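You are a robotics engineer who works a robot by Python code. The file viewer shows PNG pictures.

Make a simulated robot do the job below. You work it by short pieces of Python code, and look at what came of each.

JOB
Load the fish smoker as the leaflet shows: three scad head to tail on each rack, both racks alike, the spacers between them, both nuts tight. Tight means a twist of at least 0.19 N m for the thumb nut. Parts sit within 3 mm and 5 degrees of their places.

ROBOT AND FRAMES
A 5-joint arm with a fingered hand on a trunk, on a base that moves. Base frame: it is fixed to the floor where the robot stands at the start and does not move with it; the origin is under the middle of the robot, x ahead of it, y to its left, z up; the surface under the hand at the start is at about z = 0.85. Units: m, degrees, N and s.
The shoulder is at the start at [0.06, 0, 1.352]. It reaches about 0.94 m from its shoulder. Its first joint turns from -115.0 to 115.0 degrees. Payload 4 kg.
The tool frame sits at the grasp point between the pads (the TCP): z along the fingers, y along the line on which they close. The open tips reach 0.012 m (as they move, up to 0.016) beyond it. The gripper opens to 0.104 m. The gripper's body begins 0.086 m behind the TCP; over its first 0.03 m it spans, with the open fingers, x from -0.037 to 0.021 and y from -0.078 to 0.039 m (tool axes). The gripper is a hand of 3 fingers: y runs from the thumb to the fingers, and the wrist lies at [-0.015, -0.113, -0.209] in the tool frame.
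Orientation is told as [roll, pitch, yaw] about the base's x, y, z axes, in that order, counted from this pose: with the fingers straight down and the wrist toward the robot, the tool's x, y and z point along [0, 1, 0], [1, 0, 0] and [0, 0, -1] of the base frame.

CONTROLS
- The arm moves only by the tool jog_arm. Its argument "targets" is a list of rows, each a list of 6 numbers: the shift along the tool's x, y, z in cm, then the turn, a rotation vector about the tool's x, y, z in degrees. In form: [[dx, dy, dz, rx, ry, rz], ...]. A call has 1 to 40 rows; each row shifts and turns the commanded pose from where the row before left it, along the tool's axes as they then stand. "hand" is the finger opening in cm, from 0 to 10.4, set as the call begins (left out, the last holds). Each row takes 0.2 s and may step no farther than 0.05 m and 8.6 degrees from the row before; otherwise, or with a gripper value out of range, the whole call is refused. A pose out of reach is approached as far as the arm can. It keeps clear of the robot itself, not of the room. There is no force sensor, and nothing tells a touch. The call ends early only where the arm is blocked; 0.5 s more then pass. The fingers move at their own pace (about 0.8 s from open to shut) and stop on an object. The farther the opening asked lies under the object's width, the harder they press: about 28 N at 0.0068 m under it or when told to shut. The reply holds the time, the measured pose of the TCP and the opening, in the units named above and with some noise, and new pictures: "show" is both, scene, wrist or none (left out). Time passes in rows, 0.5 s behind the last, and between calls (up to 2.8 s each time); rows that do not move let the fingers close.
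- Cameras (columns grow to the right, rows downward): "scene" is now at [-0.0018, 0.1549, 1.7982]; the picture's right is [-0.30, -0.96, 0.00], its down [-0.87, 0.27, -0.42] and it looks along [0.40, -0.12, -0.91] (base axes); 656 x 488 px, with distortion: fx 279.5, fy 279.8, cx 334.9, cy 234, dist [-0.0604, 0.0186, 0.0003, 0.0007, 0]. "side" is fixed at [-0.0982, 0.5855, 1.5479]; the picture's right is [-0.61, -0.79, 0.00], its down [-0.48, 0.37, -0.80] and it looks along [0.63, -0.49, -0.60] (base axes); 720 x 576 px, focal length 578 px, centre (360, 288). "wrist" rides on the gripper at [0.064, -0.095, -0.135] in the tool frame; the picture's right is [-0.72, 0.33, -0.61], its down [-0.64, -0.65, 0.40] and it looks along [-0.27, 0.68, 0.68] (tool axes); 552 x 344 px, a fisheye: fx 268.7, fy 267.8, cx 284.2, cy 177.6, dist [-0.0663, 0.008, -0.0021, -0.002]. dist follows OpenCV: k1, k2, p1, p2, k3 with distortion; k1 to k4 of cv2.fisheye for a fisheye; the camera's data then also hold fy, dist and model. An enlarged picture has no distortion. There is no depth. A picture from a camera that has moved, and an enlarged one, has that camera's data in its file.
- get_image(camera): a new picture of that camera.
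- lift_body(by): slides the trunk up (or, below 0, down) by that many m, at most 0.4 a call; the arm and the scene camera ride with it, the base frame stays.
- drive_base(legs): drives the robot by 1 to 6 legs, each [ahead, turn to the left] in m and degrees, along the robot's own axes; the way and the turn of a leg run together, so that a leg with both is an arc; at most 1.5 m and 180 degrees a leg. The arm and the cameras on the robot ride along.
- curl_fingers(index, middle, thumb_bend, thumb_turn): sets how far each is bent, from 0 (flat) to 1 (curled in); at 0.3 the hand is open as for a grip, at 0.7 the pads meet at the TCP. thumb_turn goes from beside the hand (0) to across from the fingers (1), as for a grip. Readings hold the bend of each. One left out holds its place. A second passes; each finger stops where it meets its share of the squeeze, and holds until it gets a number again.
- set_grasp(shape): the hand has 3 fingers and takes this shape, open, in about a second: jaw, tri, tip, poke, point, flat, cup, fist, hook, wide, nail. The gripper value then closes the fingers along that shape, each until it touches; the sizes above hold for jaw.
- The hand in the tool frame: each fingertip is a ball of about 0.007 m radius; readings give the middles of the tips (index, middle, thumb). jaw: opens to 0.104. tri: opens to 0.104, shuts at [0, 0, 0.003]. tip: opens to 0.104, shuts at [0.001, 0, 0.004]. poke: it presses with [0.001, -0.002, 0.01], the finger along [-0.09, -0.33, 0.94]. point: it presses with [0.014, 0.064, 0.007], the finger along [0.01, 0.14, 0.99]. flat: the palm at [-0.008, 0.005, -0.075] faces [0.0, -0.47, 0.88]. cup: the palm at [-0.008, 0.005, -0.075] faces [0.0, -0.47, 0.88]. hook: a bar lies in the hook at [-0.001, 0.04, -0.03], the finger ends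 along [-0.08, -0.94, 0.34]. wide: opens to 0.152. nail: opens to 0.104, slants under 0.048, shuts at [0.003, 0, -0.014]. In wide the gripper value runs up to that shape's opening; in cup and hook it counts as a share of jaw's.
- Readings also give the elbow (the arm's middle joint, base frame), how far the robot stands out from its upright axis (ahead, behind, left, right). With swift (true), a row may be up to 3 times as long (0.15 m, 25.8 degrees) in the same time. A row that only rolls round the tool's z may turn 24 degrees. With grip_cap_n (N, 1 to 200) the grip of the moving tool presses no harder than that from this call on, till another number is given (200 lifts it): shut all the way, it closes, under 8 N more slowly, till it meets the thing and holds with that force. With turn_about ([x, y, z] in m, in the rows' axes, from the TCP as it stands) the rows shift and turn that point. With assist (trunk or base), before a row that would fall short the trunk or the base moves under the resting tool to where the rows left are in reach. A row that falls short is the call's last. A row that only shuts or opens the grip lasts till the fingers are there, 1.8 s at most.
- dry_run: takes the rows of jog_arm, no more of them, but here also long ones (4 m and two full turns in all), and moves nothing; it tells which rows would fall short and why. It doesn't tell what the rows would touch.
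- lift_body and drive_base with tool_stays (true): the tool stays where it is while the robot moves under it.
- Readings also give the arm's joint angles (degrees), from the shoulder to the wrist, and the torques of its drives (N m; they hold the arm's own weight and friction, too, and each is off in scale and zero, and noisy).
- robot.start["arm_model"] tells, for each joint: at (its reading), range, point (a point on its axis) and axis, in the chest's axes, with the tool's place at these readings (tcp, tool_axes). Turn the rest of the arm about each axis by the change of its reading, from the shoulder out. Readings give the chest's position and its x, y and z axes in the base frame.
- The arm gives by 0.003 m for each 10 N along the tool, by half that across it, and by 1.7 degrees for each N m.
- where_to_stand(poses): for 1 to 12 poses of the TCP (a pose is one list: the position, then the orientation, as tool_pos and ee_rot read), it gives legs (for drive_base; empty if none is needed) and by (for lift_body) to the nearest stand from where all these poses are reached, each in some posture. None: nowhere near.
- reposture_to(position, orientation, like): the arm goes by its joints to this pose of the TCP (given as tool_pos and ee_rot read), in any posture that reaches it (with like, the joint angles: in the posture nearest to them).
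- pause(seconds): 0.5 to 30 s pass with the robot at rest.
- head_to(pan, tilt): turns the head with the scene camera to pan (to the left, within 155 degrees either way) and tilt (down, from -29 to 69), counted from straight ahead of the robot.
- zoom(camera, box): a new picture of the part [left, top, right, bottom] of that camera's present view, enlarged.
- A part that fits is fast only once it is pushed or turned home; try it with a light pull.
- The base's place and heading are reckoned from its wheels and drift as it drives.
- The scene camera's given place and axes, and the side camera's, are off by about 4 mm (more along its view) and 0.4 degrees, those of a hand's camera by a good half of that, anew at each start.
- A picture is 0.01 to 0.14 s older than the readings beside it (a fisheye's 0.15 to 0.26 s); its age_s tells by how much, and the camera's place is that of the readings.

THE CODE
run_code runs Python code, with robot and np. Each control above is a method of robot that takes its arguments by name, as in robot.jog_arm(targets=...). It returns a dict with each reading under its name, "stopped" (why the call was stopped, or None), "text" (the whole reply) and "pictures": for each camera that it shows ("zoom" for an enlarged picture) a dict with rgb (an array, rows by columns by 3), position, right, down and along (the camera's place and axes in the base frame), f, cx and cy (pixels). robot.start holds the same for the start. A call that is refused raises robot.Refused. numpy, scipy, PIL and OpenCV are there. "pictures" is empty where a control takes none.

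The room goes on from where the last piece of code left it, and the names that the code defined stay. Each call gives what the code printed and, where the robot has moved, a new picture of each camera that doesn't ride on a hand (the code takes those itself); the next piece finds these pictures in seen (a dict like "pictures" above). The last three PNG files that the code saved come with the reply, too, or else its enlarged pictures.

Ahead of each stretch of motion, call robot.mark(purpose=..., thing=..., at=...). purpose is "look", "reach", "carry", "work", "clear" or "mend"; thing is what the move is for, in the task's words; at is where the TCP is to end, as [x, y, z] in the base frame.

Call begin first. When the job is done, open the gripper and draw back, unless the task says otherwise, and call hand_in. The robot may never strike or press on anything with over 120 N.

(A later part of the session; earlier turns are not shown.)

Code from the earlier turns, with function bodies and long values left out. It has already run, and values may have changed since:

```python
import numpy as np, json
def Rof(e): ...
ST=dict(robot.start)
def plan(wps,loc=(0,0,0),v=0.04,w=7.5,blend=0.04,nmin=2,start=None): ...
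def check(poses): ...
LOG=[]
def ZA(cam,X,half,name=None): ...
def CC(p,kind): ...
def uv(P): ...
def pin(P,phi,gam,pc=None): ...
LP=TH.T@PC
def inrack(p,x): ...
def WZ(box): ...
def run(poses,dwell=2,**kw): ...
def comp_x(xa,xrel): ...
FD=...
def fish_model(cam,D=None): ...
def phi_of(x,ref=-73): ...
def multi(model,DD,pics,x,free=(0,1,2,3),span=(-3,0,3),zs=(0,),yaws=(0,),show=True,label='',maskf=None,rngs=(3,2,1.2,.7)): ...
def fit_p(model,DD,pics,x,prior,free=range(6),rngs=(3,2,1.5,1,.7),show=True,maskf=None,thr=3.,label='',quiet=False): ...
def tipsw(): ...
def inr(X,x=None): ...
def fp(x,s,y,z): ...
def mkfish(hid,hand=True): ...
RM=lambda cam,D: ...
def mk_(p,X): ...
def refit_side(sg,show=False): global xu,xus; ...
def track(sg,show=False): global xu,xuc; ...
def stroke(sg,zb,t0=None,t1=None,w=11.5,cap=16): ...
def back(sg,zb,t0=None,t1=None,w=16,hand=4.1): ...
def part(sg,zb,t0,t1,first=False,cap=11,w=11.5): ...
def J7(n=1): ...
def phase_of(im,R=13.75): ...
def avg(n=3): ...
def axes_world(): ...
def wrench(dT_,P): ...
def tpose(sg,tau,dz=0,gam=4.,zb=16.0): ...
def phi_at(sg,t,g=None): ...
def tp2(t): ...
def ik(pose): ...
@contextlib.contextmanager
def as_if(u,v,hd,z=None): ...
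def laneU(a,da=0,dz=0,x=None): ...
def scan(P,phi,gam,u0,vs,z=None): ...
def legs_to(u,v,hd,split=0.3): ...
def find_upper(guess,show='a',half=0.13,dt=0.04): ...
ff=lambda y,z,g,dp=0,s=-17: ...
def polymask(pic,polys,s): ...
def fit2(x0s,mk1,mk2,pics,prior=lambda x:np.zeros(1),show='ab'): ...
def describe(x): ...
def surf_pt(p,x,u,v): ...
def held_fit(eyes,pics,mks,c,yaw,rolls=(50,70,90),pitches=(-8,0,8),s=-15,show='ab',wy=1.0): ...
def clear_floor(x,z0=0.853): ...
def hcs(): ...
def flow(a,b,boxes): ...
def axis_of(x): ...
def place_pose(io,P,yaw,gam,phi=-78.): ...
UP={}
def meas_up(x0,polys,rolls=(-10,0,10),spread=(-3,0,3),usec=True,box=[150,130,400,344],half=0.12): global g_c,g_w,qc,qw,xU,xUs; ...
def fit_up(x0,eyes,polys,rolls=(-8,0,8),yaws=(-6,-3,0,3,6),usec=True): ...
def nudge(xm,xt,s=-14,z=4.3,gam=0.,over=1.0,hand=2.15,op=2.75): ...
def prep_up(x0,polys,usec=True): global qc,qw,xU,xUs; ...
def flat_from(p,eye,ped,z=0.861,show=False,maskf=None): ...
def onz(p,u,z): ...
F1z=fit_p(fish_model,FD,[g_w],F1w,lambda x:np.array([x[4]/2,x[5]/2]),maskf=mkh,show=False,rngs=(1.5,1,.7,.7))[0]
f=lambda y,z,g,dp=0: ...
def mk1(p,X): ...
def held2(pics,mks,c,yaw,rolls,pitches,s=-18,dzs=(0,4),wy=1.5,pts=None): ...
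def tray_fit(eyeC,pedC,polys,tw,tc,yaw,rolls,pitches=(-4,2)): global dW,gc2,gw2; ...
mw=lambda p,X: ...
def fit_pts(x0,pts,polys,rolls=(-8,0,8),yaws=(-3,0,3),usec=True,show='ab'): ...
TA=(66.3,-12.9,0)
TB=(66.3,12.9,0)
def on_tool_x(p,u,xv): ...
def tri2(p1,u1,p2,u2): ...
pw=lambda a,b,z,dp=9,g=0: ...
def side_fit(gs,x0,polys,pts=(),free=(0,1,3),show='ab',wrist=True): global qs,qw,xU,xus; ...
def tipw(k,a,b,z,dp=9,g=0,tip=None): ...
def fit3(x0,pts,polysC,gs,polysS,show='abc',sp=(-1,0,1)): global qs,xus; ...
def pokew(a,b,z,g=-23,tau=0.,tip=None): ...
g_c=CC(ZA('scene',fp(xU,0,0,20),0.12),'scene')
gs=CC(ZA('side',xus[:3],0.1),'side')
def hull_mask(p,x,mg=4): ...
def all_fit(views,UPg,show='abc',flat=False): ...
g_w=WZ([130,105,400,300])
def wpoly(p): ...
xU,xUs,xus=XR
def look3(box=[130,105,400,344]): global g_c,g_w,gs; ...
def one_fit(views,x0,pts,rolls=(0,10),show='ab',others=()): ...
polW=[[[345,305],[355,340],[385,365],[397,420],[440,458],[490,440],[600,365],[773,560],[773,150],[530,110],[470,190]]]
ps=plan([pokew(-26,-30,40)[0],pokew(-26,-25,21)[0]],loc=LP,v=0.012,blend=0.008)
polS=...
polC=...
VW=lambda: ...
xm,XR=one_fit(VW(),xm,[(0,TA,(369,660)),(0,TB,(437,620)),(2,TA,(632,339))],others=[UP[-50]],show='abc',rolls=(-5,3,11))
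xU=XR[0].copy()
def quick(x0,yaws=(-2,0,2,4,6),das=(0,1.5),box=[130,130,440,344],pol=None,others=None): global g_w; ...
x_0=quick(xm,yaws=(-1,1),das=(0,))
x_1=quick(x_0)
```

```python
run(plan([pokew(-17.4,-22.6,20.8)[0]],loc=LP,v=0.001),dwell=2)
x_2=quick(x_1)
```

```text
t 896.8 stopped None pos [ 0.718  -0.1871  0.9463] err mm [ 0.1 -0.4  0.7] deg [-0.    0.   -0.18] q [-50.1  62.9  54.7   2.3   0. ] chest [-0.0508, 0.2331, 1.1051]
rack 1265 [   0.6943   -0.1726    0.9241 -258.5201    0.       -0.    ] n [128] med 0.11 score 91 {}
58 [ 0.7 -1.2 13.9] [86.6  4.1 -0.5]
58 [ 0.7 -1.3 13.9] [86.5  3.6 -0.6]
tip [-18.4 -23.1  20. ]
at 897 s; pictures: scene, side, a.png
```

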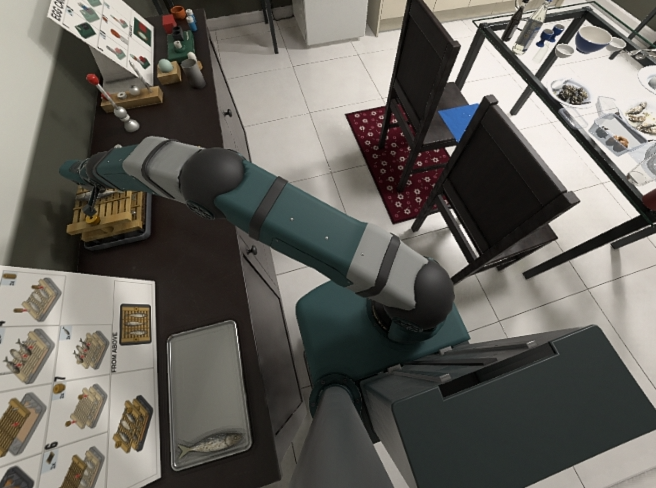

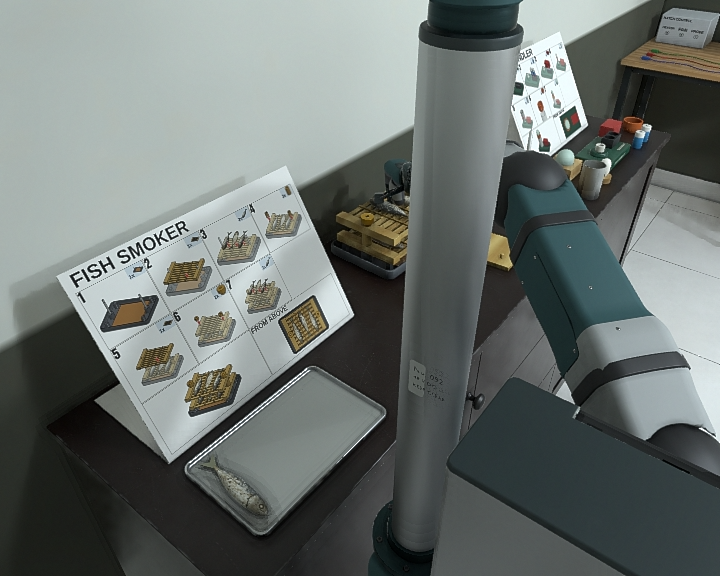

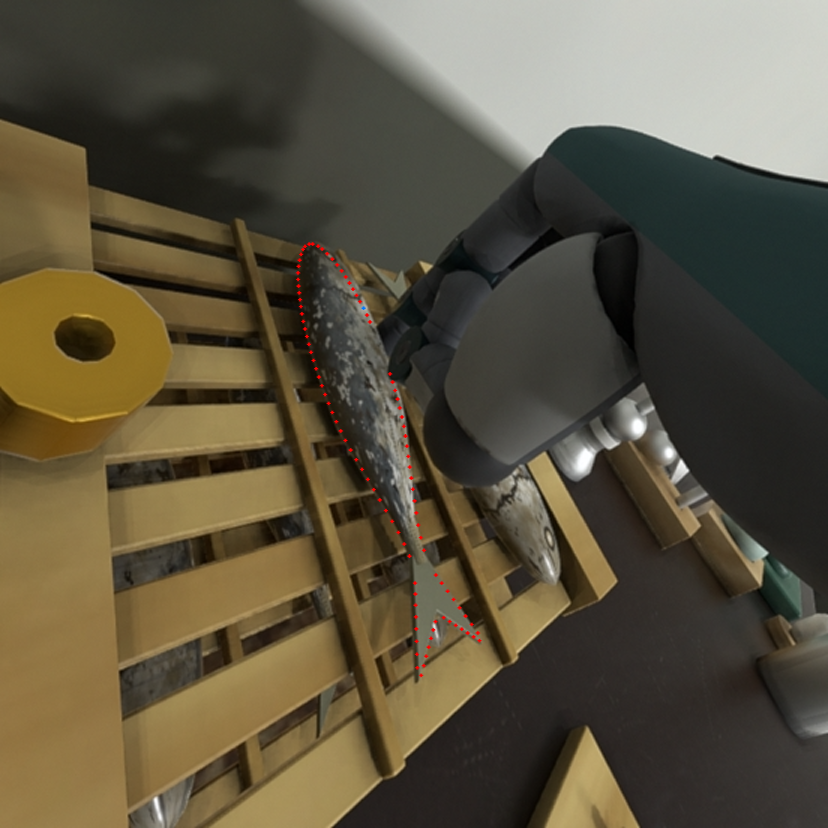

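```python
ps=plan([pokew(-21,-24,21)[0],pokew(-21.5,-48,19)[0]],loc=LP,v=0.006,blend=0.002);ps+=plan([pokew(-20,-48.5,18)[0],pokew(-16.2,-48,18)[0]],loc=LP,v=0.0012,start=ps[-1],blend=0.001);run(ps,dwell=2)
x_3=quick(x_2,yaws=(0,2,4,6),das=(0,))
```

```text
t 900.2 stopped None pos [ 0.7439 -0.1805  0.9436] err mm [1.3 0.1 0.8] deg [-0.13 -0.05 -0.03] q [-51.2  68.4  44.4   7.    0. ] chest [-0.0508, 0.2331, 1.1051]
rack 1134 [   0.6943   -0.1726    0.9237 -258.4546    0.       -0.    ] n [118] med 0.11 score 81 {}
55 [ 0.9 -1.3 13.9] [88.5  3.1 -0.5]
54 [ 0.7 -1.1 13.9] [88.4  4.1 -0.4]
tip [-17.3 -48.5  17.5]
at 900 s; pictures: scene, side, a.png
```

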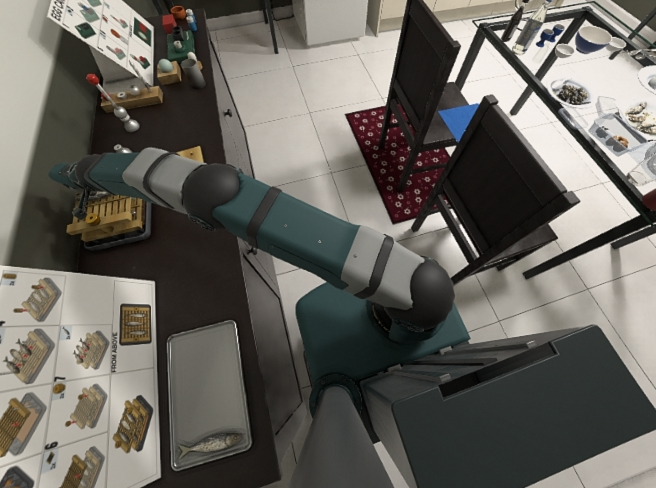

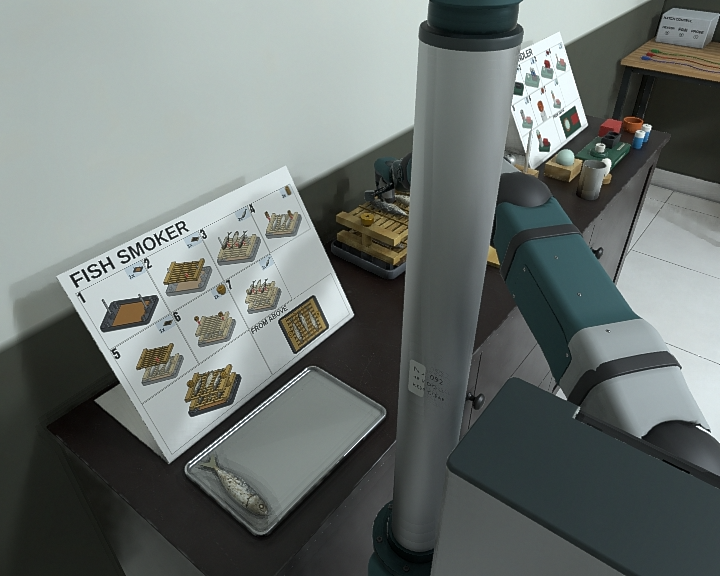

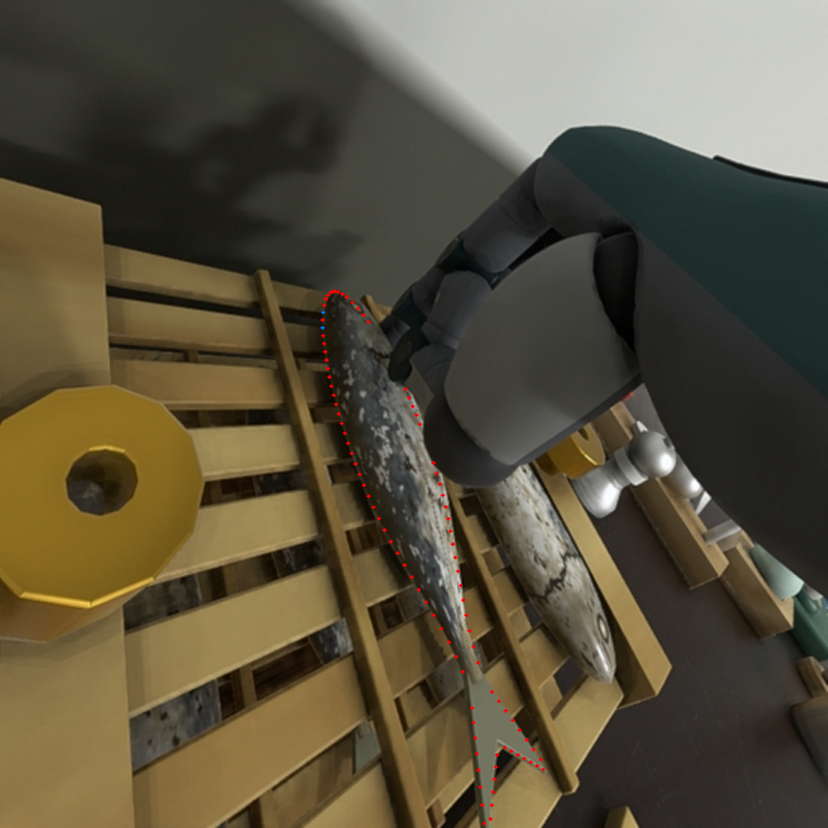

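```python
UP[0]=x_3.copy()
gt=CC(ZA('scene',F1z[:3],0.11),'scene')
F1=multi(fish_model,FD,[gt],np.r_[F1z[:2],0.861,9.2,0,0],free=(0,1,3),span=(-8,-4,0,4,8),yaws=(0,),show='a',rngs=(3,2,1.2,.7),label='f1');print(uv(F1[:3]))
tL=laneU(50)
for v in(0.34,0.36,0.38,0.40):
  with as_if(0.012,v,-76.7):
    print(v,[(g,round(pin(fp(xU,50,22,17),phi_of(tL),g)[1],1),round(float(pin(fp(xU,50,22,17),phi_of(tL),g)[2]['reach']),3)) for g in(12,8,3)],'poke',pokew(19,18,21)[1],pokew(50,-80,15)[1])
F1d=np.r_[fp(F1,0,-14,0),F1[3:]]
for v in(0.70,0.73,0.76,0.78):
  with as_if(0.018,v,-76.7):
    print(v,[(dy,round(pin(fp(F1d,-20,0,4),phi_of(F1d)+dy,6)[1],1),round(float(pin(fp(F1d,-20,0,4),phi_of(F1d)+dy,6)[2]['reach']),3)) for dy in(0,3,6)])
```

```text
f1 464 [0.3607 0.4119 0.861  9.7871 0.     0.    ] n [98] med 0.24 score 51 {}
[0.4523 0.3085]
0.34 [(12, 37.5, 0.671), (8, 43.4, 0.649), (3, 49.9, 0.629)] poke 0.663 0.72
0.36 [(12, 35.9, 0.689), (8, 41.4, 0.668), (3, 47.6, 0.647)] poke 0.677 0.732
0.38 [(12, 34.4, 0.708), (8, 39.6, 0.687), (3, 45.6, 0.665)] poke 0.692 0.746
0.4 [(12, 33.0, 0.726), (8, 38.1, 0.705), (3, 43.8, 0.684)] poke 0.706 0.759
0.7 [(0, 58.3, 0.351), (3, 48.4, 0.359), (6, 41.8, 0.369)]
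0.73 [(0, 50.6, 0.375), (3, 43.3, 0.386), (6, 37.8, 0.396)]
0.76 [(0, 45.4, 0.402), (3, 39.4, 0.413), (6, 34.6, 0.423)]
0.78 [(0, 42.6, 0.421), (3, 37.2, 0.431), (6, 32.8, 0.441)]
at 900 s; pictures: a.png
```

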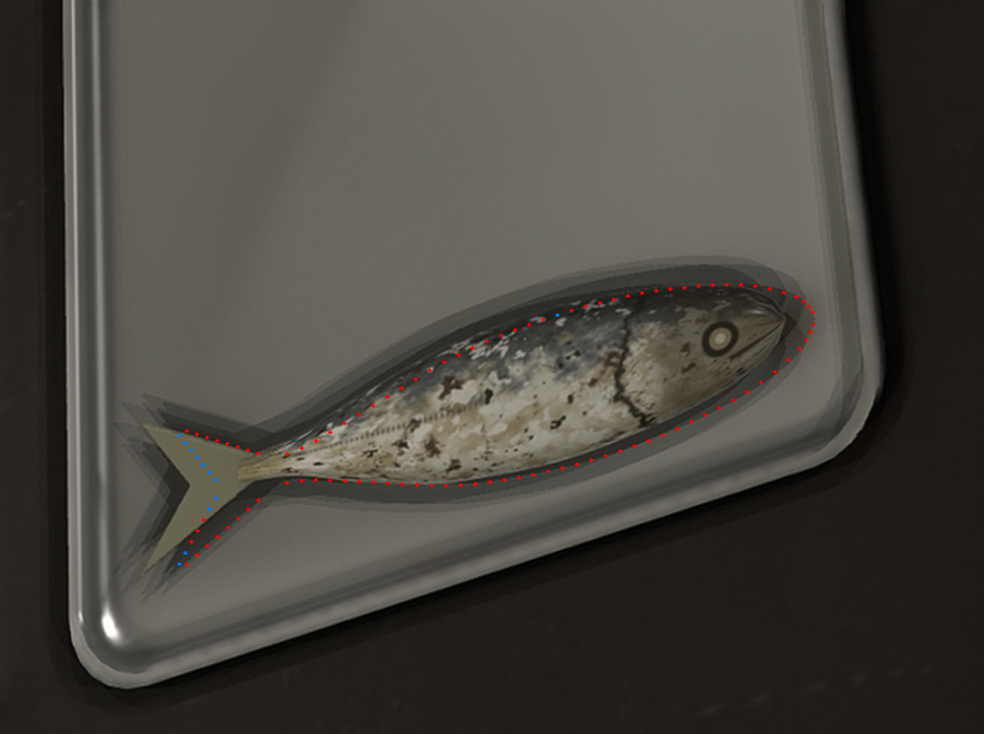

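```python
look3()
```

```text
at 900 s; pictures: a.png, b.png, c.png
```

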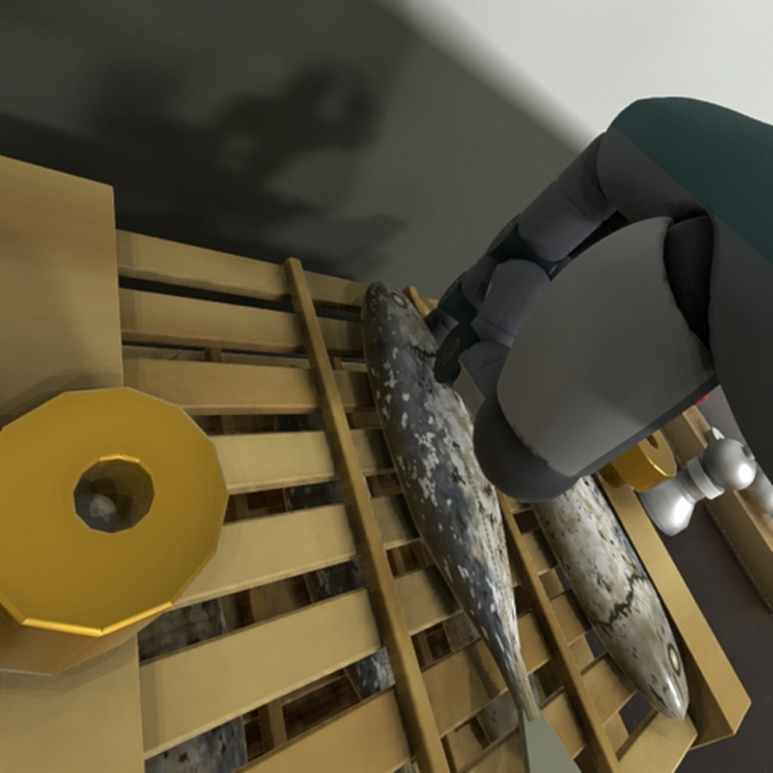

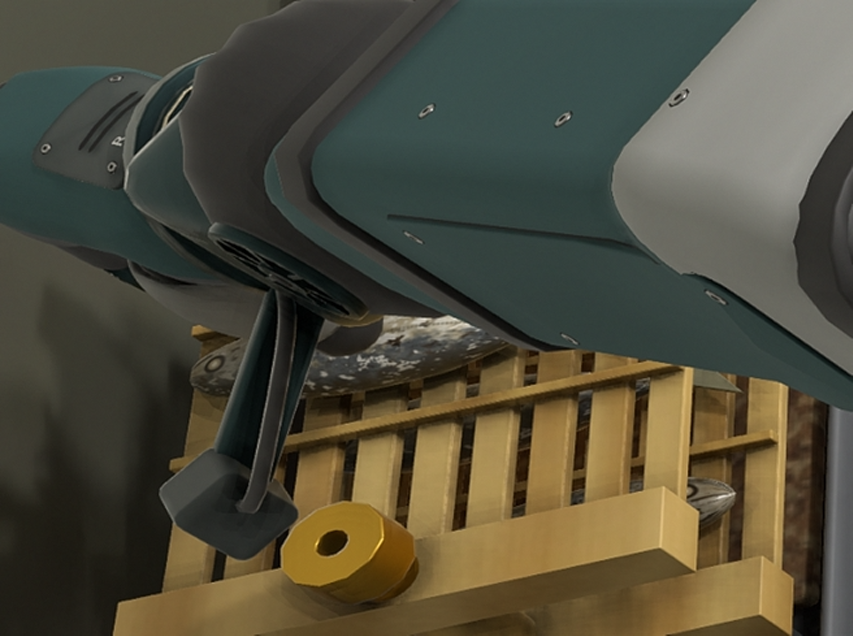

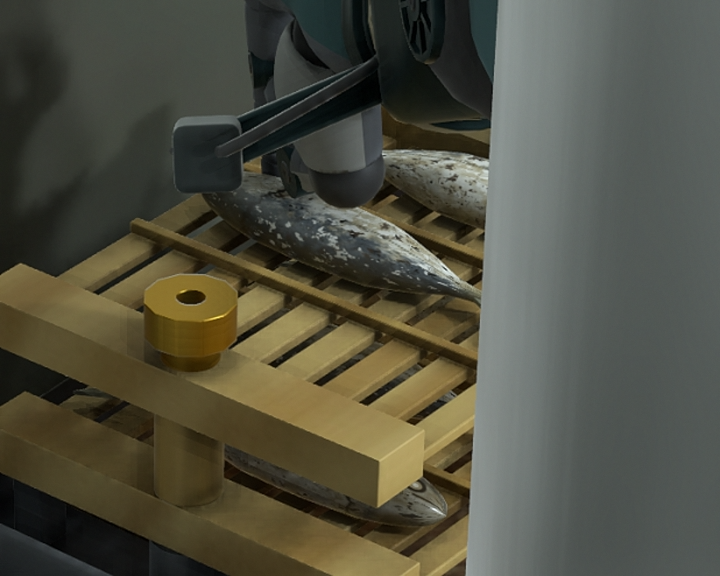

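```python
robot.mark(purpose='clear',thing='middle scad on the upper rack',at=fp(xU,-35,-35,60).tolist())
print(inr(tipsw(),xU))
w1=pokew(-20.5,-48.5,19.5);w2=pokew(-23,-46,34);w3=pokew(-35,-35,58);print(w1[1:],w2[1:],w3[1:])
ps=plan([w1[0],w2[0],w3[0]],loc=LP,v=0.010,blend=0.004);check(ps)
run(ps,dwell=2)
look3([130,105,440,344])
```

```text
[[-16.2 -48.   18. ]
 [ -9.7 -22.1  61.2]
 [  0.2 -33.9  56.4]]
(0.674, -25.7) (0.673, -26.0) (0.672, -27.0)
n 7 reach 0.672..0.673 roll [0. 0.] az [-26. -27.]
t 902.1 stopped None pos [ 0.7335 -0.2013  0.9848] err mm [-0.   0.2  2. ] deg [-0.25 -0.09  0.06] q [-49.7  65.   44.3  10.5  -0.2] chest [-0.0508, 0.2331, 1.1051]
at 902 s; pictures: scene, side, a.png, b.png, c.png
```

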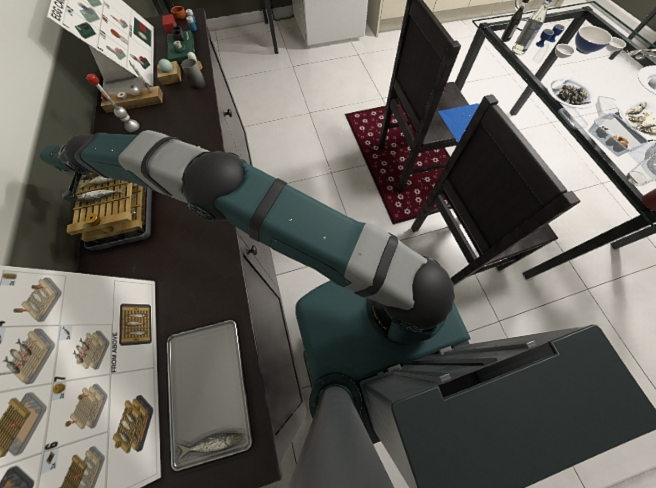

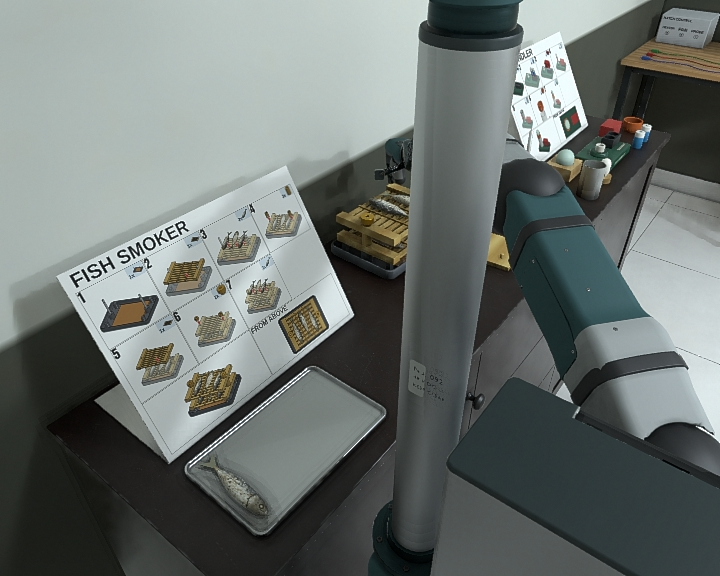

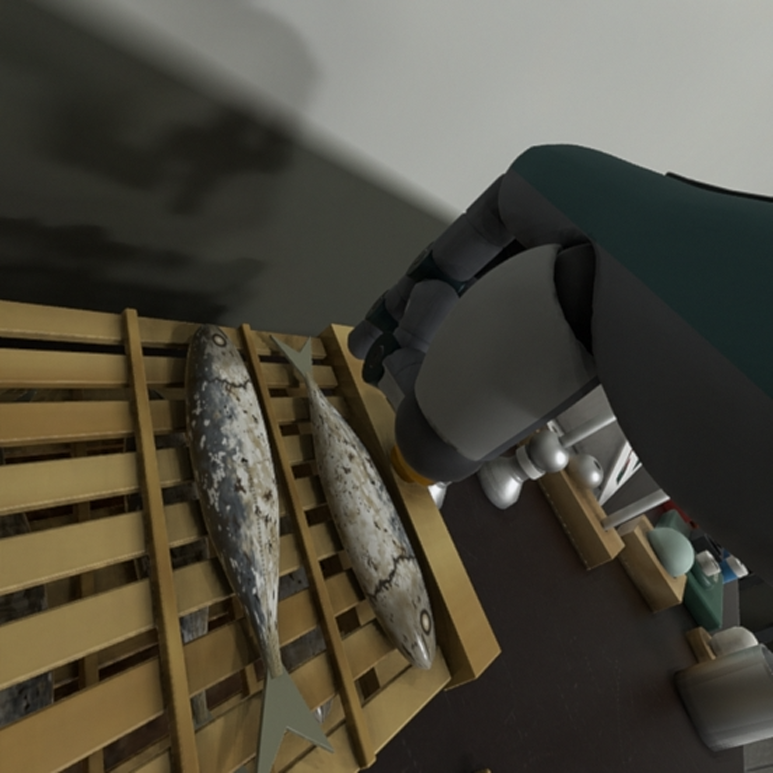

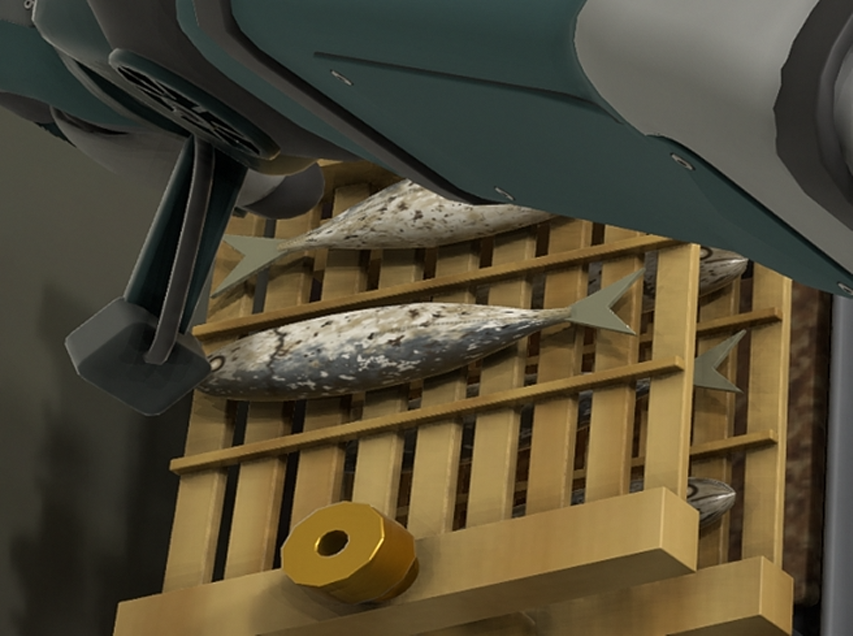

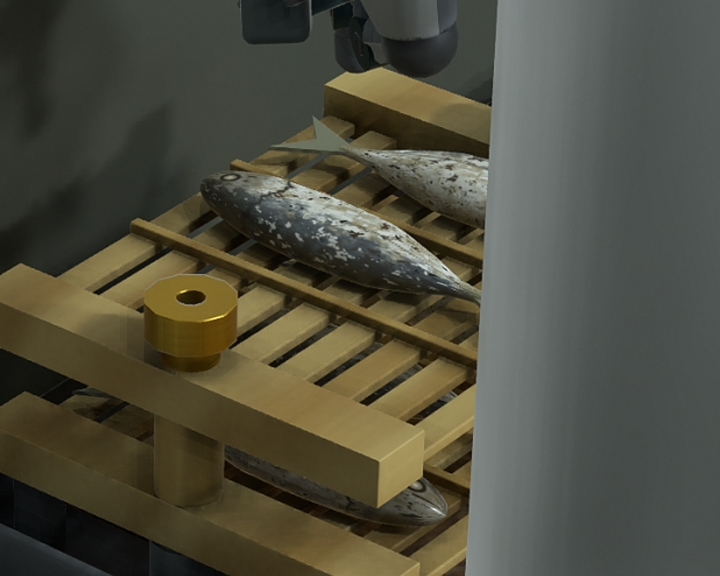

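```python
polC=[[[0,0],[853,0],[853,300],[700,245],[560,215],[470,205],[400,160],[330,170],[320,215],[240,225],[215,340],[210,390],[150,420],[60,360],[120,280],[130,150],[0,120]]]
polS=[[[478,0],[720,0],[720,576],[465,576]],[[235,0],[465,0],[465,80],[235,80]]]
polW2=[[[345,325],[355,360],[385,395],[395,450],[440,490],[500,460],[600,385],[773,560],[773,150],[530,130],[470,210]]]
o,XR=all_fit([(g_w,xU,polW2,1.4,(0,1,2,3)),(g_c,xUs,polC,1.3,(0,1,3)),(gs,xus,polS,1.0,(0,1,3))],UP)
```

```text
rack 1128 [   0.6953   -0.1731    0.9235 -258.7366    0.       -0.    ] n [122] med 0.10 score 87 {}
rack 1222 [   0.6967   -0.1709    0.9253 -258.7834    0.       -0.    ] n [145] med 0.19 score 84 {}
rack 943 [  0.7209  -0.1317   0.9265 103.2004  -0.       0.    ] n [126] med 0.15 score 80 {}
-50 140 [-50.7  -1.9  13.6] [-87.3  -0.7   0.5]
-50 139 [-50.6  -1.8  13.7] [-87.3  -0.7   0.5]
-50 139 [-50.7  -1.9  13.6] [-87.4  -0.5   0.5]
0 185 [ 0.4 -2.  13.7] [88.  10.4  0.1]
0 184 [ 0.5 -1.7 13.9] [87.8  9.4  0.3]
0 181 [ 0.5 -1.7 13.9] [87.9  9.6  0.2]
at 902 s; pictures: a.png, b.png, c.png
```

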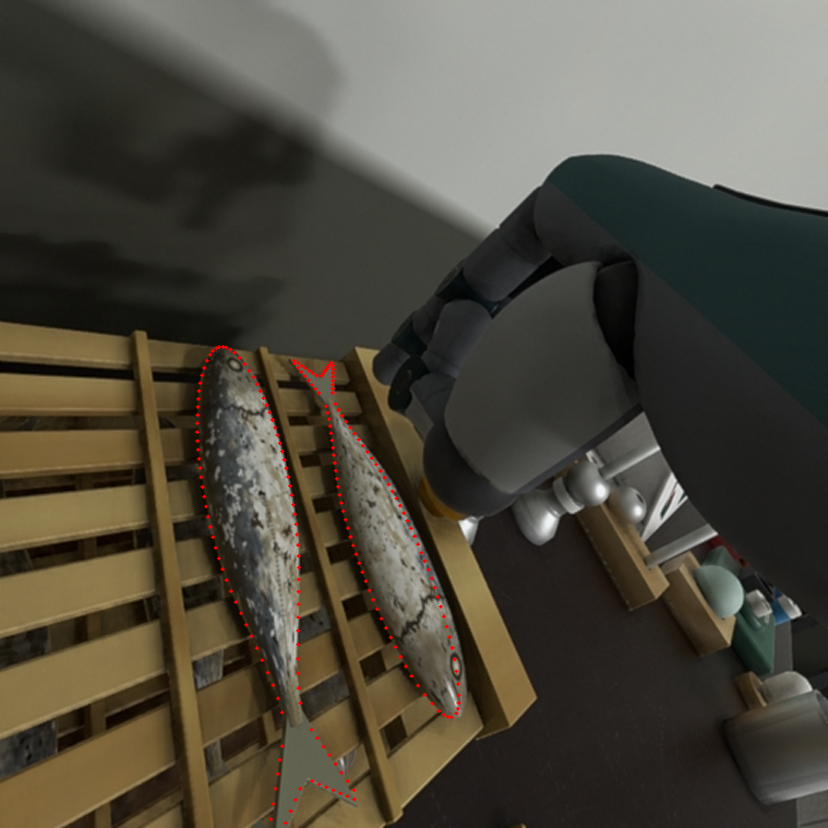

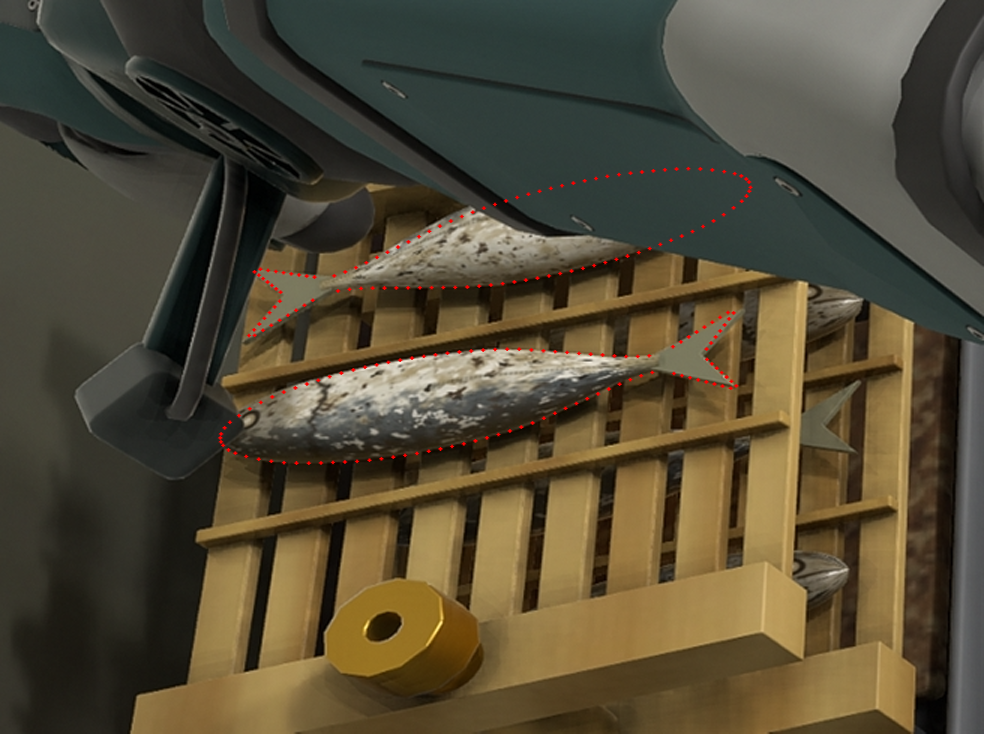

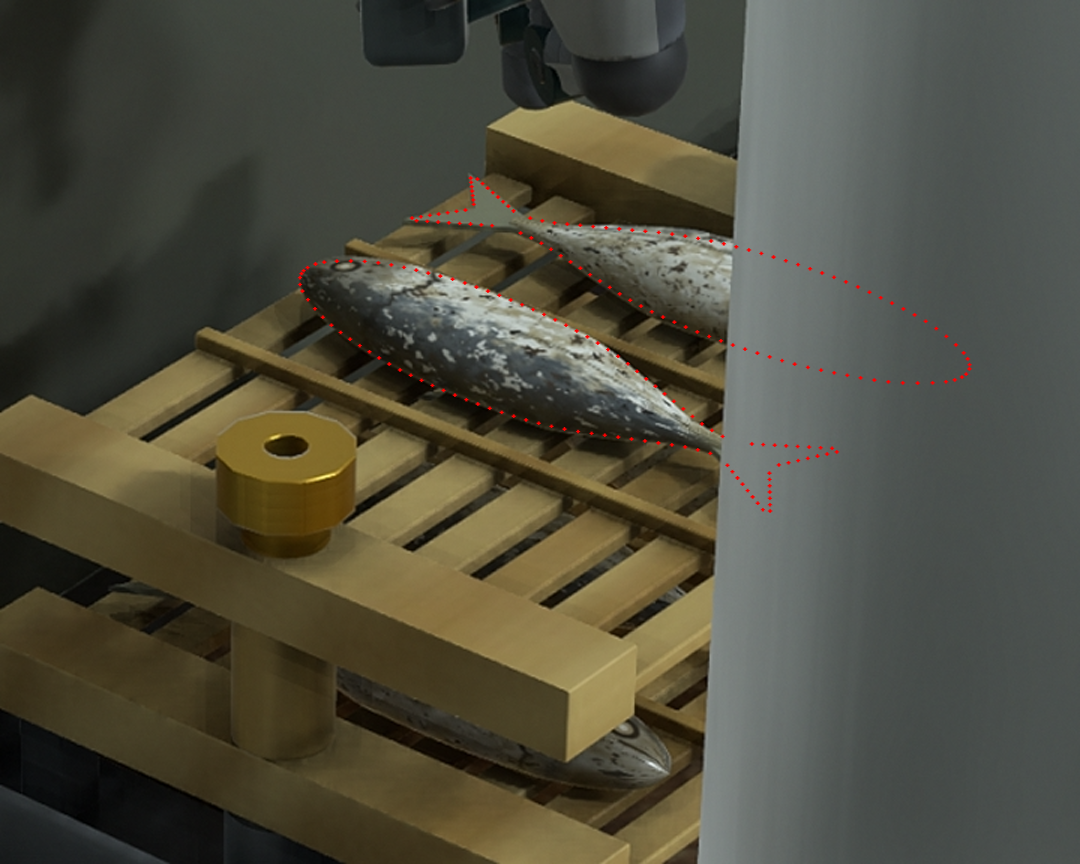

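```python
UP.update(o);xU,xUs,xus=XR
print(uv(xU[:3]),uv(fp(xU,0,-78,14)))
for g in(-23,-15,-30):
    for tau in (0,10,20):
        print(g,tau,pokew(0.5,-78,14.5,g,tau)[1:])
for L in LOG[-60:]:
    if L.get('shape')=='poke':
        R=Rof(L['ee_rot']);t=np.array(L['tool_pos'])+R@np.array(L['fingertips'][0]);print(L['time_s'],inr(t,xU),L['ee_rot'],L['robot x, y, heading'])
P=fish_model(np.array([0,0,1.]))[0];print(P[:,0].min(),P[:,0].max())
```

```text
[ 0.6298 -0.3417] [ 0.7077 -0.3461]
-23 0 (0.686, -23.4)
-23 10 (0.682, -33.0)
-23 20 (0.675, -42.1)
-15 0 (0.709, -23.4)
-15 10 (0.703, -33.9)
-15 20 (0.693, -43.7)
-30 0 (0.67, -23.4)
-30 10 (0.668, -32.4)
-30 20 (0.663, -41.1)
873.7 [-34.7 -34.2  60.2] [0.0, -23.2, -27.1] [-0.0505, 0.236, -76.7]
877.1 [-13.2 -16.   22.4] [0.3, -23.2, -27.0] [-0.0505, 0.236, -76.7]
879.6 [  3.3 -86.4  28.9] [0.2, -23.2, -23.3] [-0.0505, 0.236, -76.7]
883.5 [  2.9 -72.6  16.5] [-0.1, -23.2, -23.6] [-0.0505, 0.236, -76.7]
885.7 [ 22.2 -41.5  50. ] [-0.2, -23.1, -23.6] [-0.0505, 0.236, -76.7]
889.0 [ 19.1 -25.   20.4] [-0.2, -22.9, -24.5] [-0.0505, 0.236, -76.7]
891.1 [  2.  -80.1  44.5] [0.1, -23.3, -23.5] [-0.0505, 0.236, -76.7]
893.4 [-24.  -23.9  23.1] [-0.1, -23.0, -26.9] [-0.0505, 0.236, -76.7]
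895.1 [-19.5 -24.9  22.9] [-0.1, -23.0, -26.8] [-0.0505, 0.236, -76.7]
896.8 [-18.  -22.3  21.2] [0.0, -23.0, -26.8] [-0.0505, 0.236, -76.7]
900.2 [-16.5 -49.   18.5] [-0.1, -23.1, -25.5] [-0.0505, 0.236, -76.7]
902.1 [-35.  -34.7  59.7] [-0.2, -23.2, -26.9] [-0.0505, 0.236, -76.7]
-0.06570000000000001 0.0648
at 902 s; pictures: none, as the robot has not moved
```

```python
robot.mark(purpose='mend',thing='middle scad on the upper rack (lies rolled about 10 degrees)',at=fp(xU,-1.5,-73,14).tolist())
ps=plan([pokew(-4,-80,45)[0],pokew(-2.2,-80,16)[0],pokew(-2.2,-77.5,13.8)[0]],loc=LP,v=0.014,blend=0.012);check(ps)
run(ps,dwell=2)
look3([130,105,440,344])
print(inr(tipsw(),xU))
```

```text
n 8 reach 0.673..0.689 roll [-0.  0.] az [-27. -24.]
t 904.2 stopped None pos [ 0.7698 -0.1604  0.9394] err mm [0.7 0.6 0.5] deg [-0.04  0.13 -0.04] q [-53.1  75.1  31.9  13.2   0. ] chest [-0.0508, 0.2331, 1.1051]
[[ -2.2 -77.5  13.8]
 [  3.4 -51.4  57. ]
 [ 13.7 -62.9  52.2]]
at 904 s; pictures: scene, side, a.png, b.png, c.png
```

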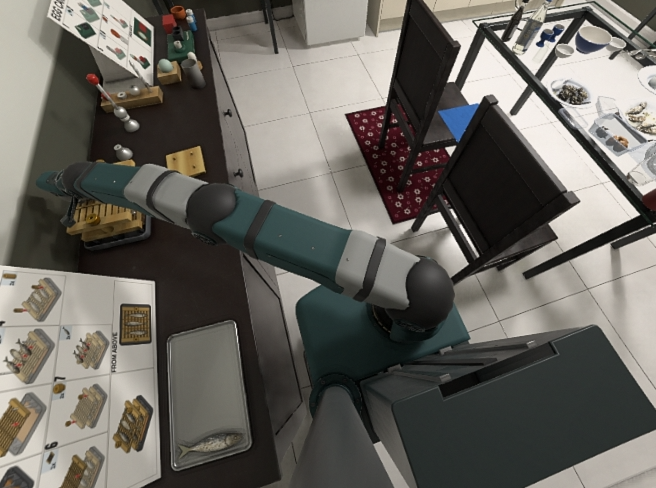

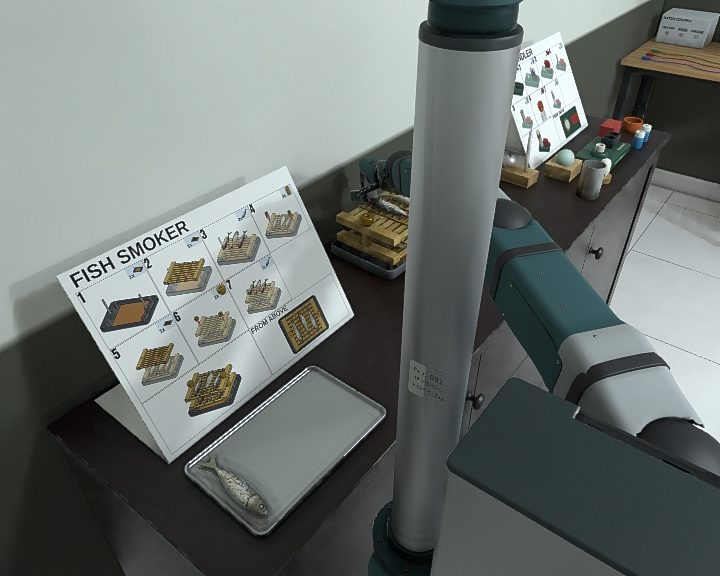

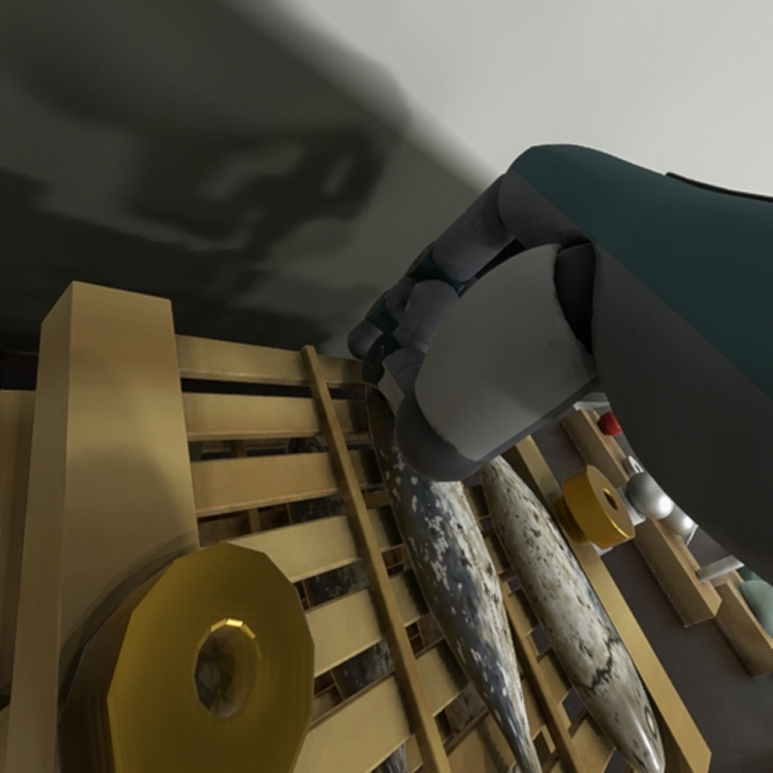

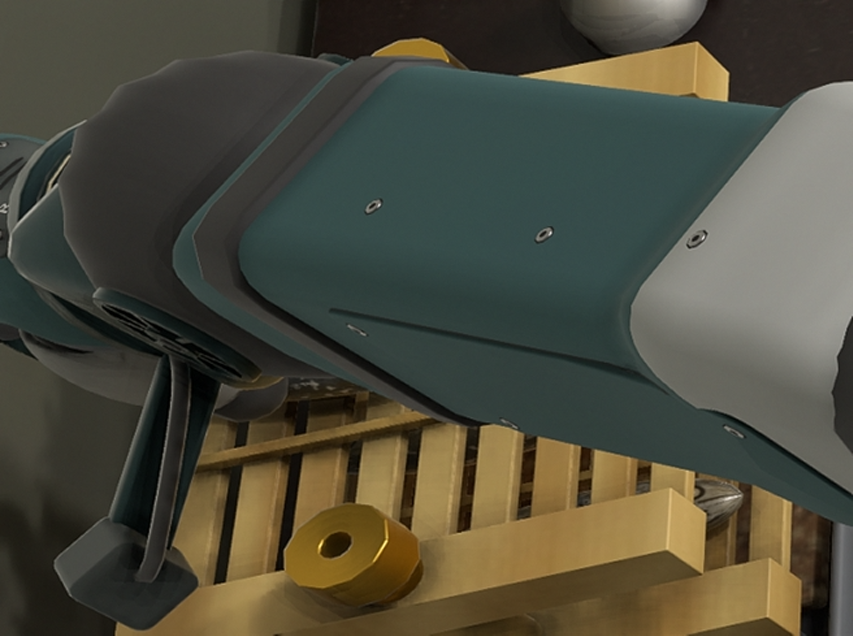

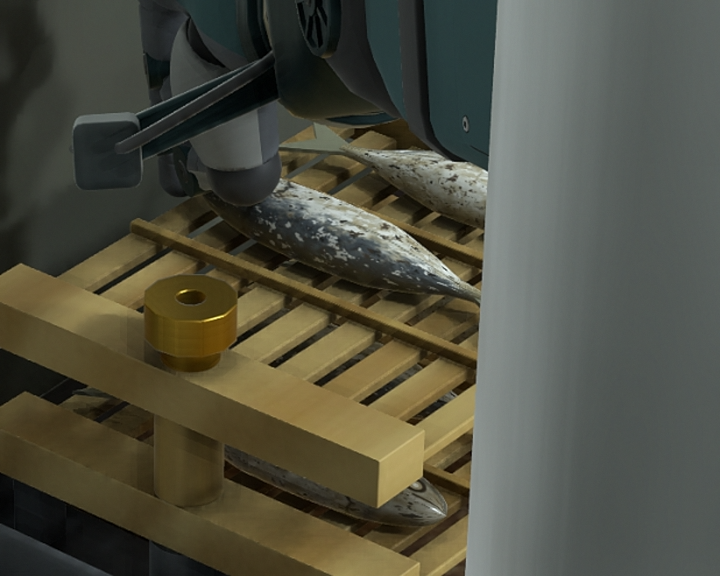

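```python
gs0=gs
ps=plan([pokew(-1.6,-72.4,13.8)[0]],loc=LP,v=0.002,nmin=3);run(ps,dwell=2)
look3([130,105,440,344])
R=Rof(ST['ee_rot']);print(inr(np.array(ST['tool_pos'])+R@np.array(ST['fingertips'][0]),xU))
print(flow(gs0,gs,[[285,200,335,250],[340,225,390,270],[400,255,450,295]]))
```

```text
t 905.7 stopped None pos [ 0.7636 -0.1599  0.9404] err mm [-0.3  1.5  1.5] deg [-0.13  0.17 -0.02] q [-52.9  72.6  36.6  10.8  -0.1] chest [-0.0509, 0.2332, 1.1051]
[ -0.1 -72.3  15.3]
[(np.float32(5.21), np.float32(2.18), 0.99), (np.float32(4.47), np.float32(2.79), 0.98), (np.float32(3.85), np.float32(3.91), 0.98)]
at 906 s; pictures: scene, side, a.png, b.png, c.png
```

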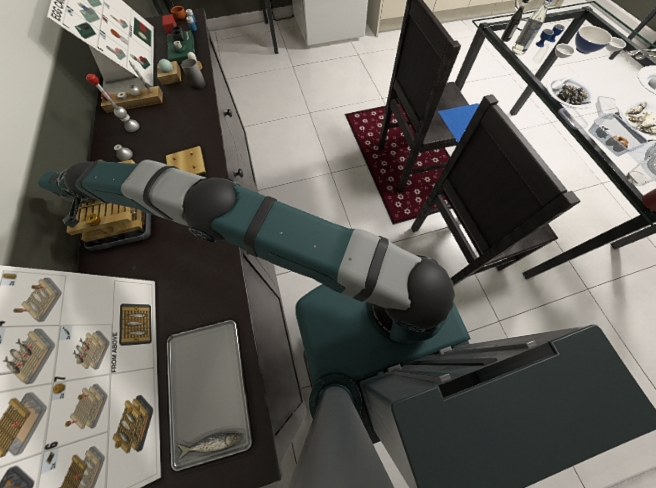

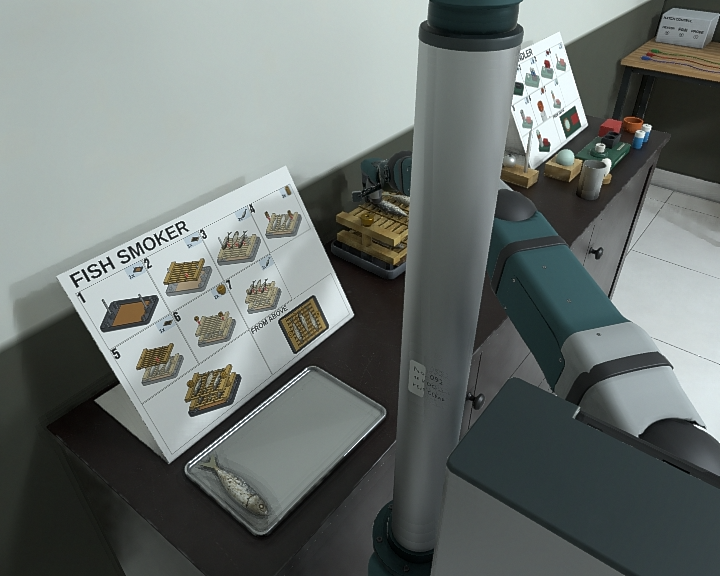

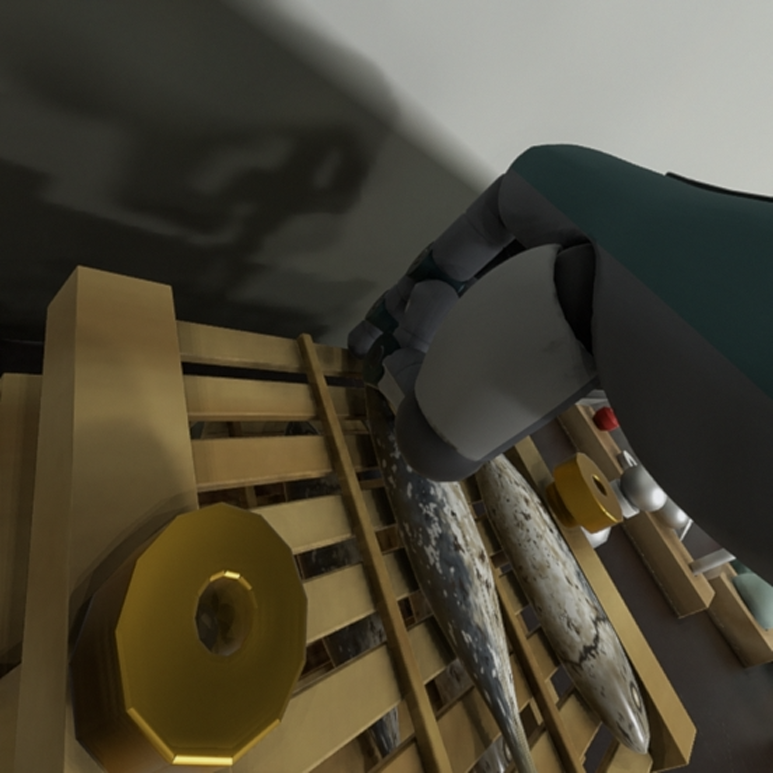

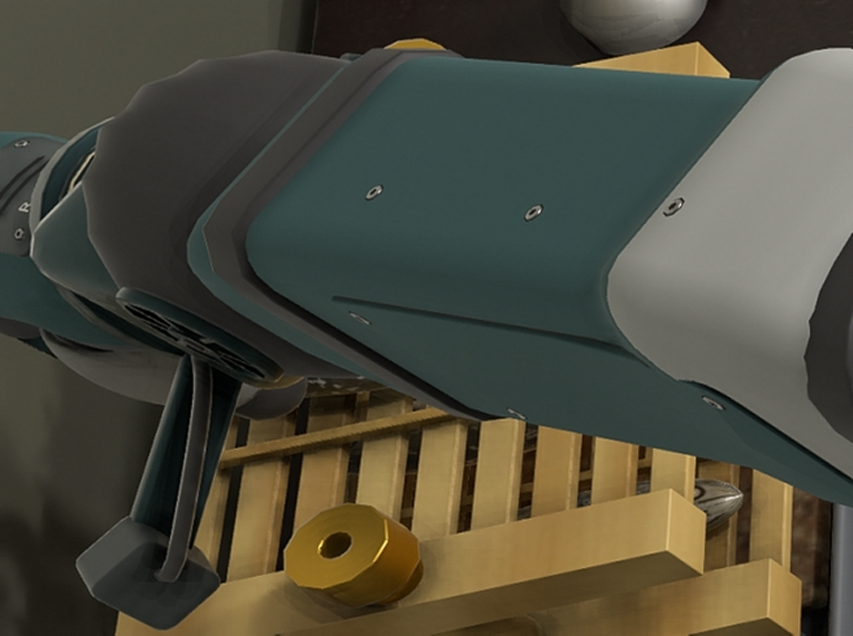

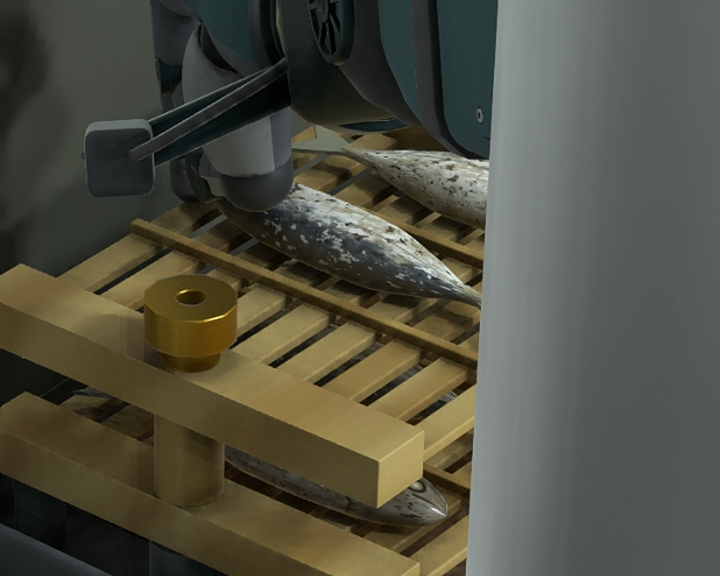

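```python
robot.mark(purpose='clear',thing='middle scad on the upper rack',at=fp(xU,-35,-25,62).tolist())
ps=plan([pokew(-2,-78,17)[0],pokew(-6,-76,42)[0],pokew(-35,-25,60)[0]],loc=LP,v=0.016,blend=0.008);check(ps)
run(ps,dwell=2)
look3([130,105,440,344])
```

```text
n 8 reach 0.664..0.688 roll [0. 0.] az [-24. -27.]
t 908.0 stopped None pos [ 0.7229 -0.203   0.9866] err mm [-1.   0.2  1.5] deg [-0.05 -0.09 -0.07] q [-49.3  62.7  48.4   8.8   0. ] chest [-0.0508, 0.2331, 1.1051]
at 908 s; pictures: scene, side, a.png, b.png, c.png
```

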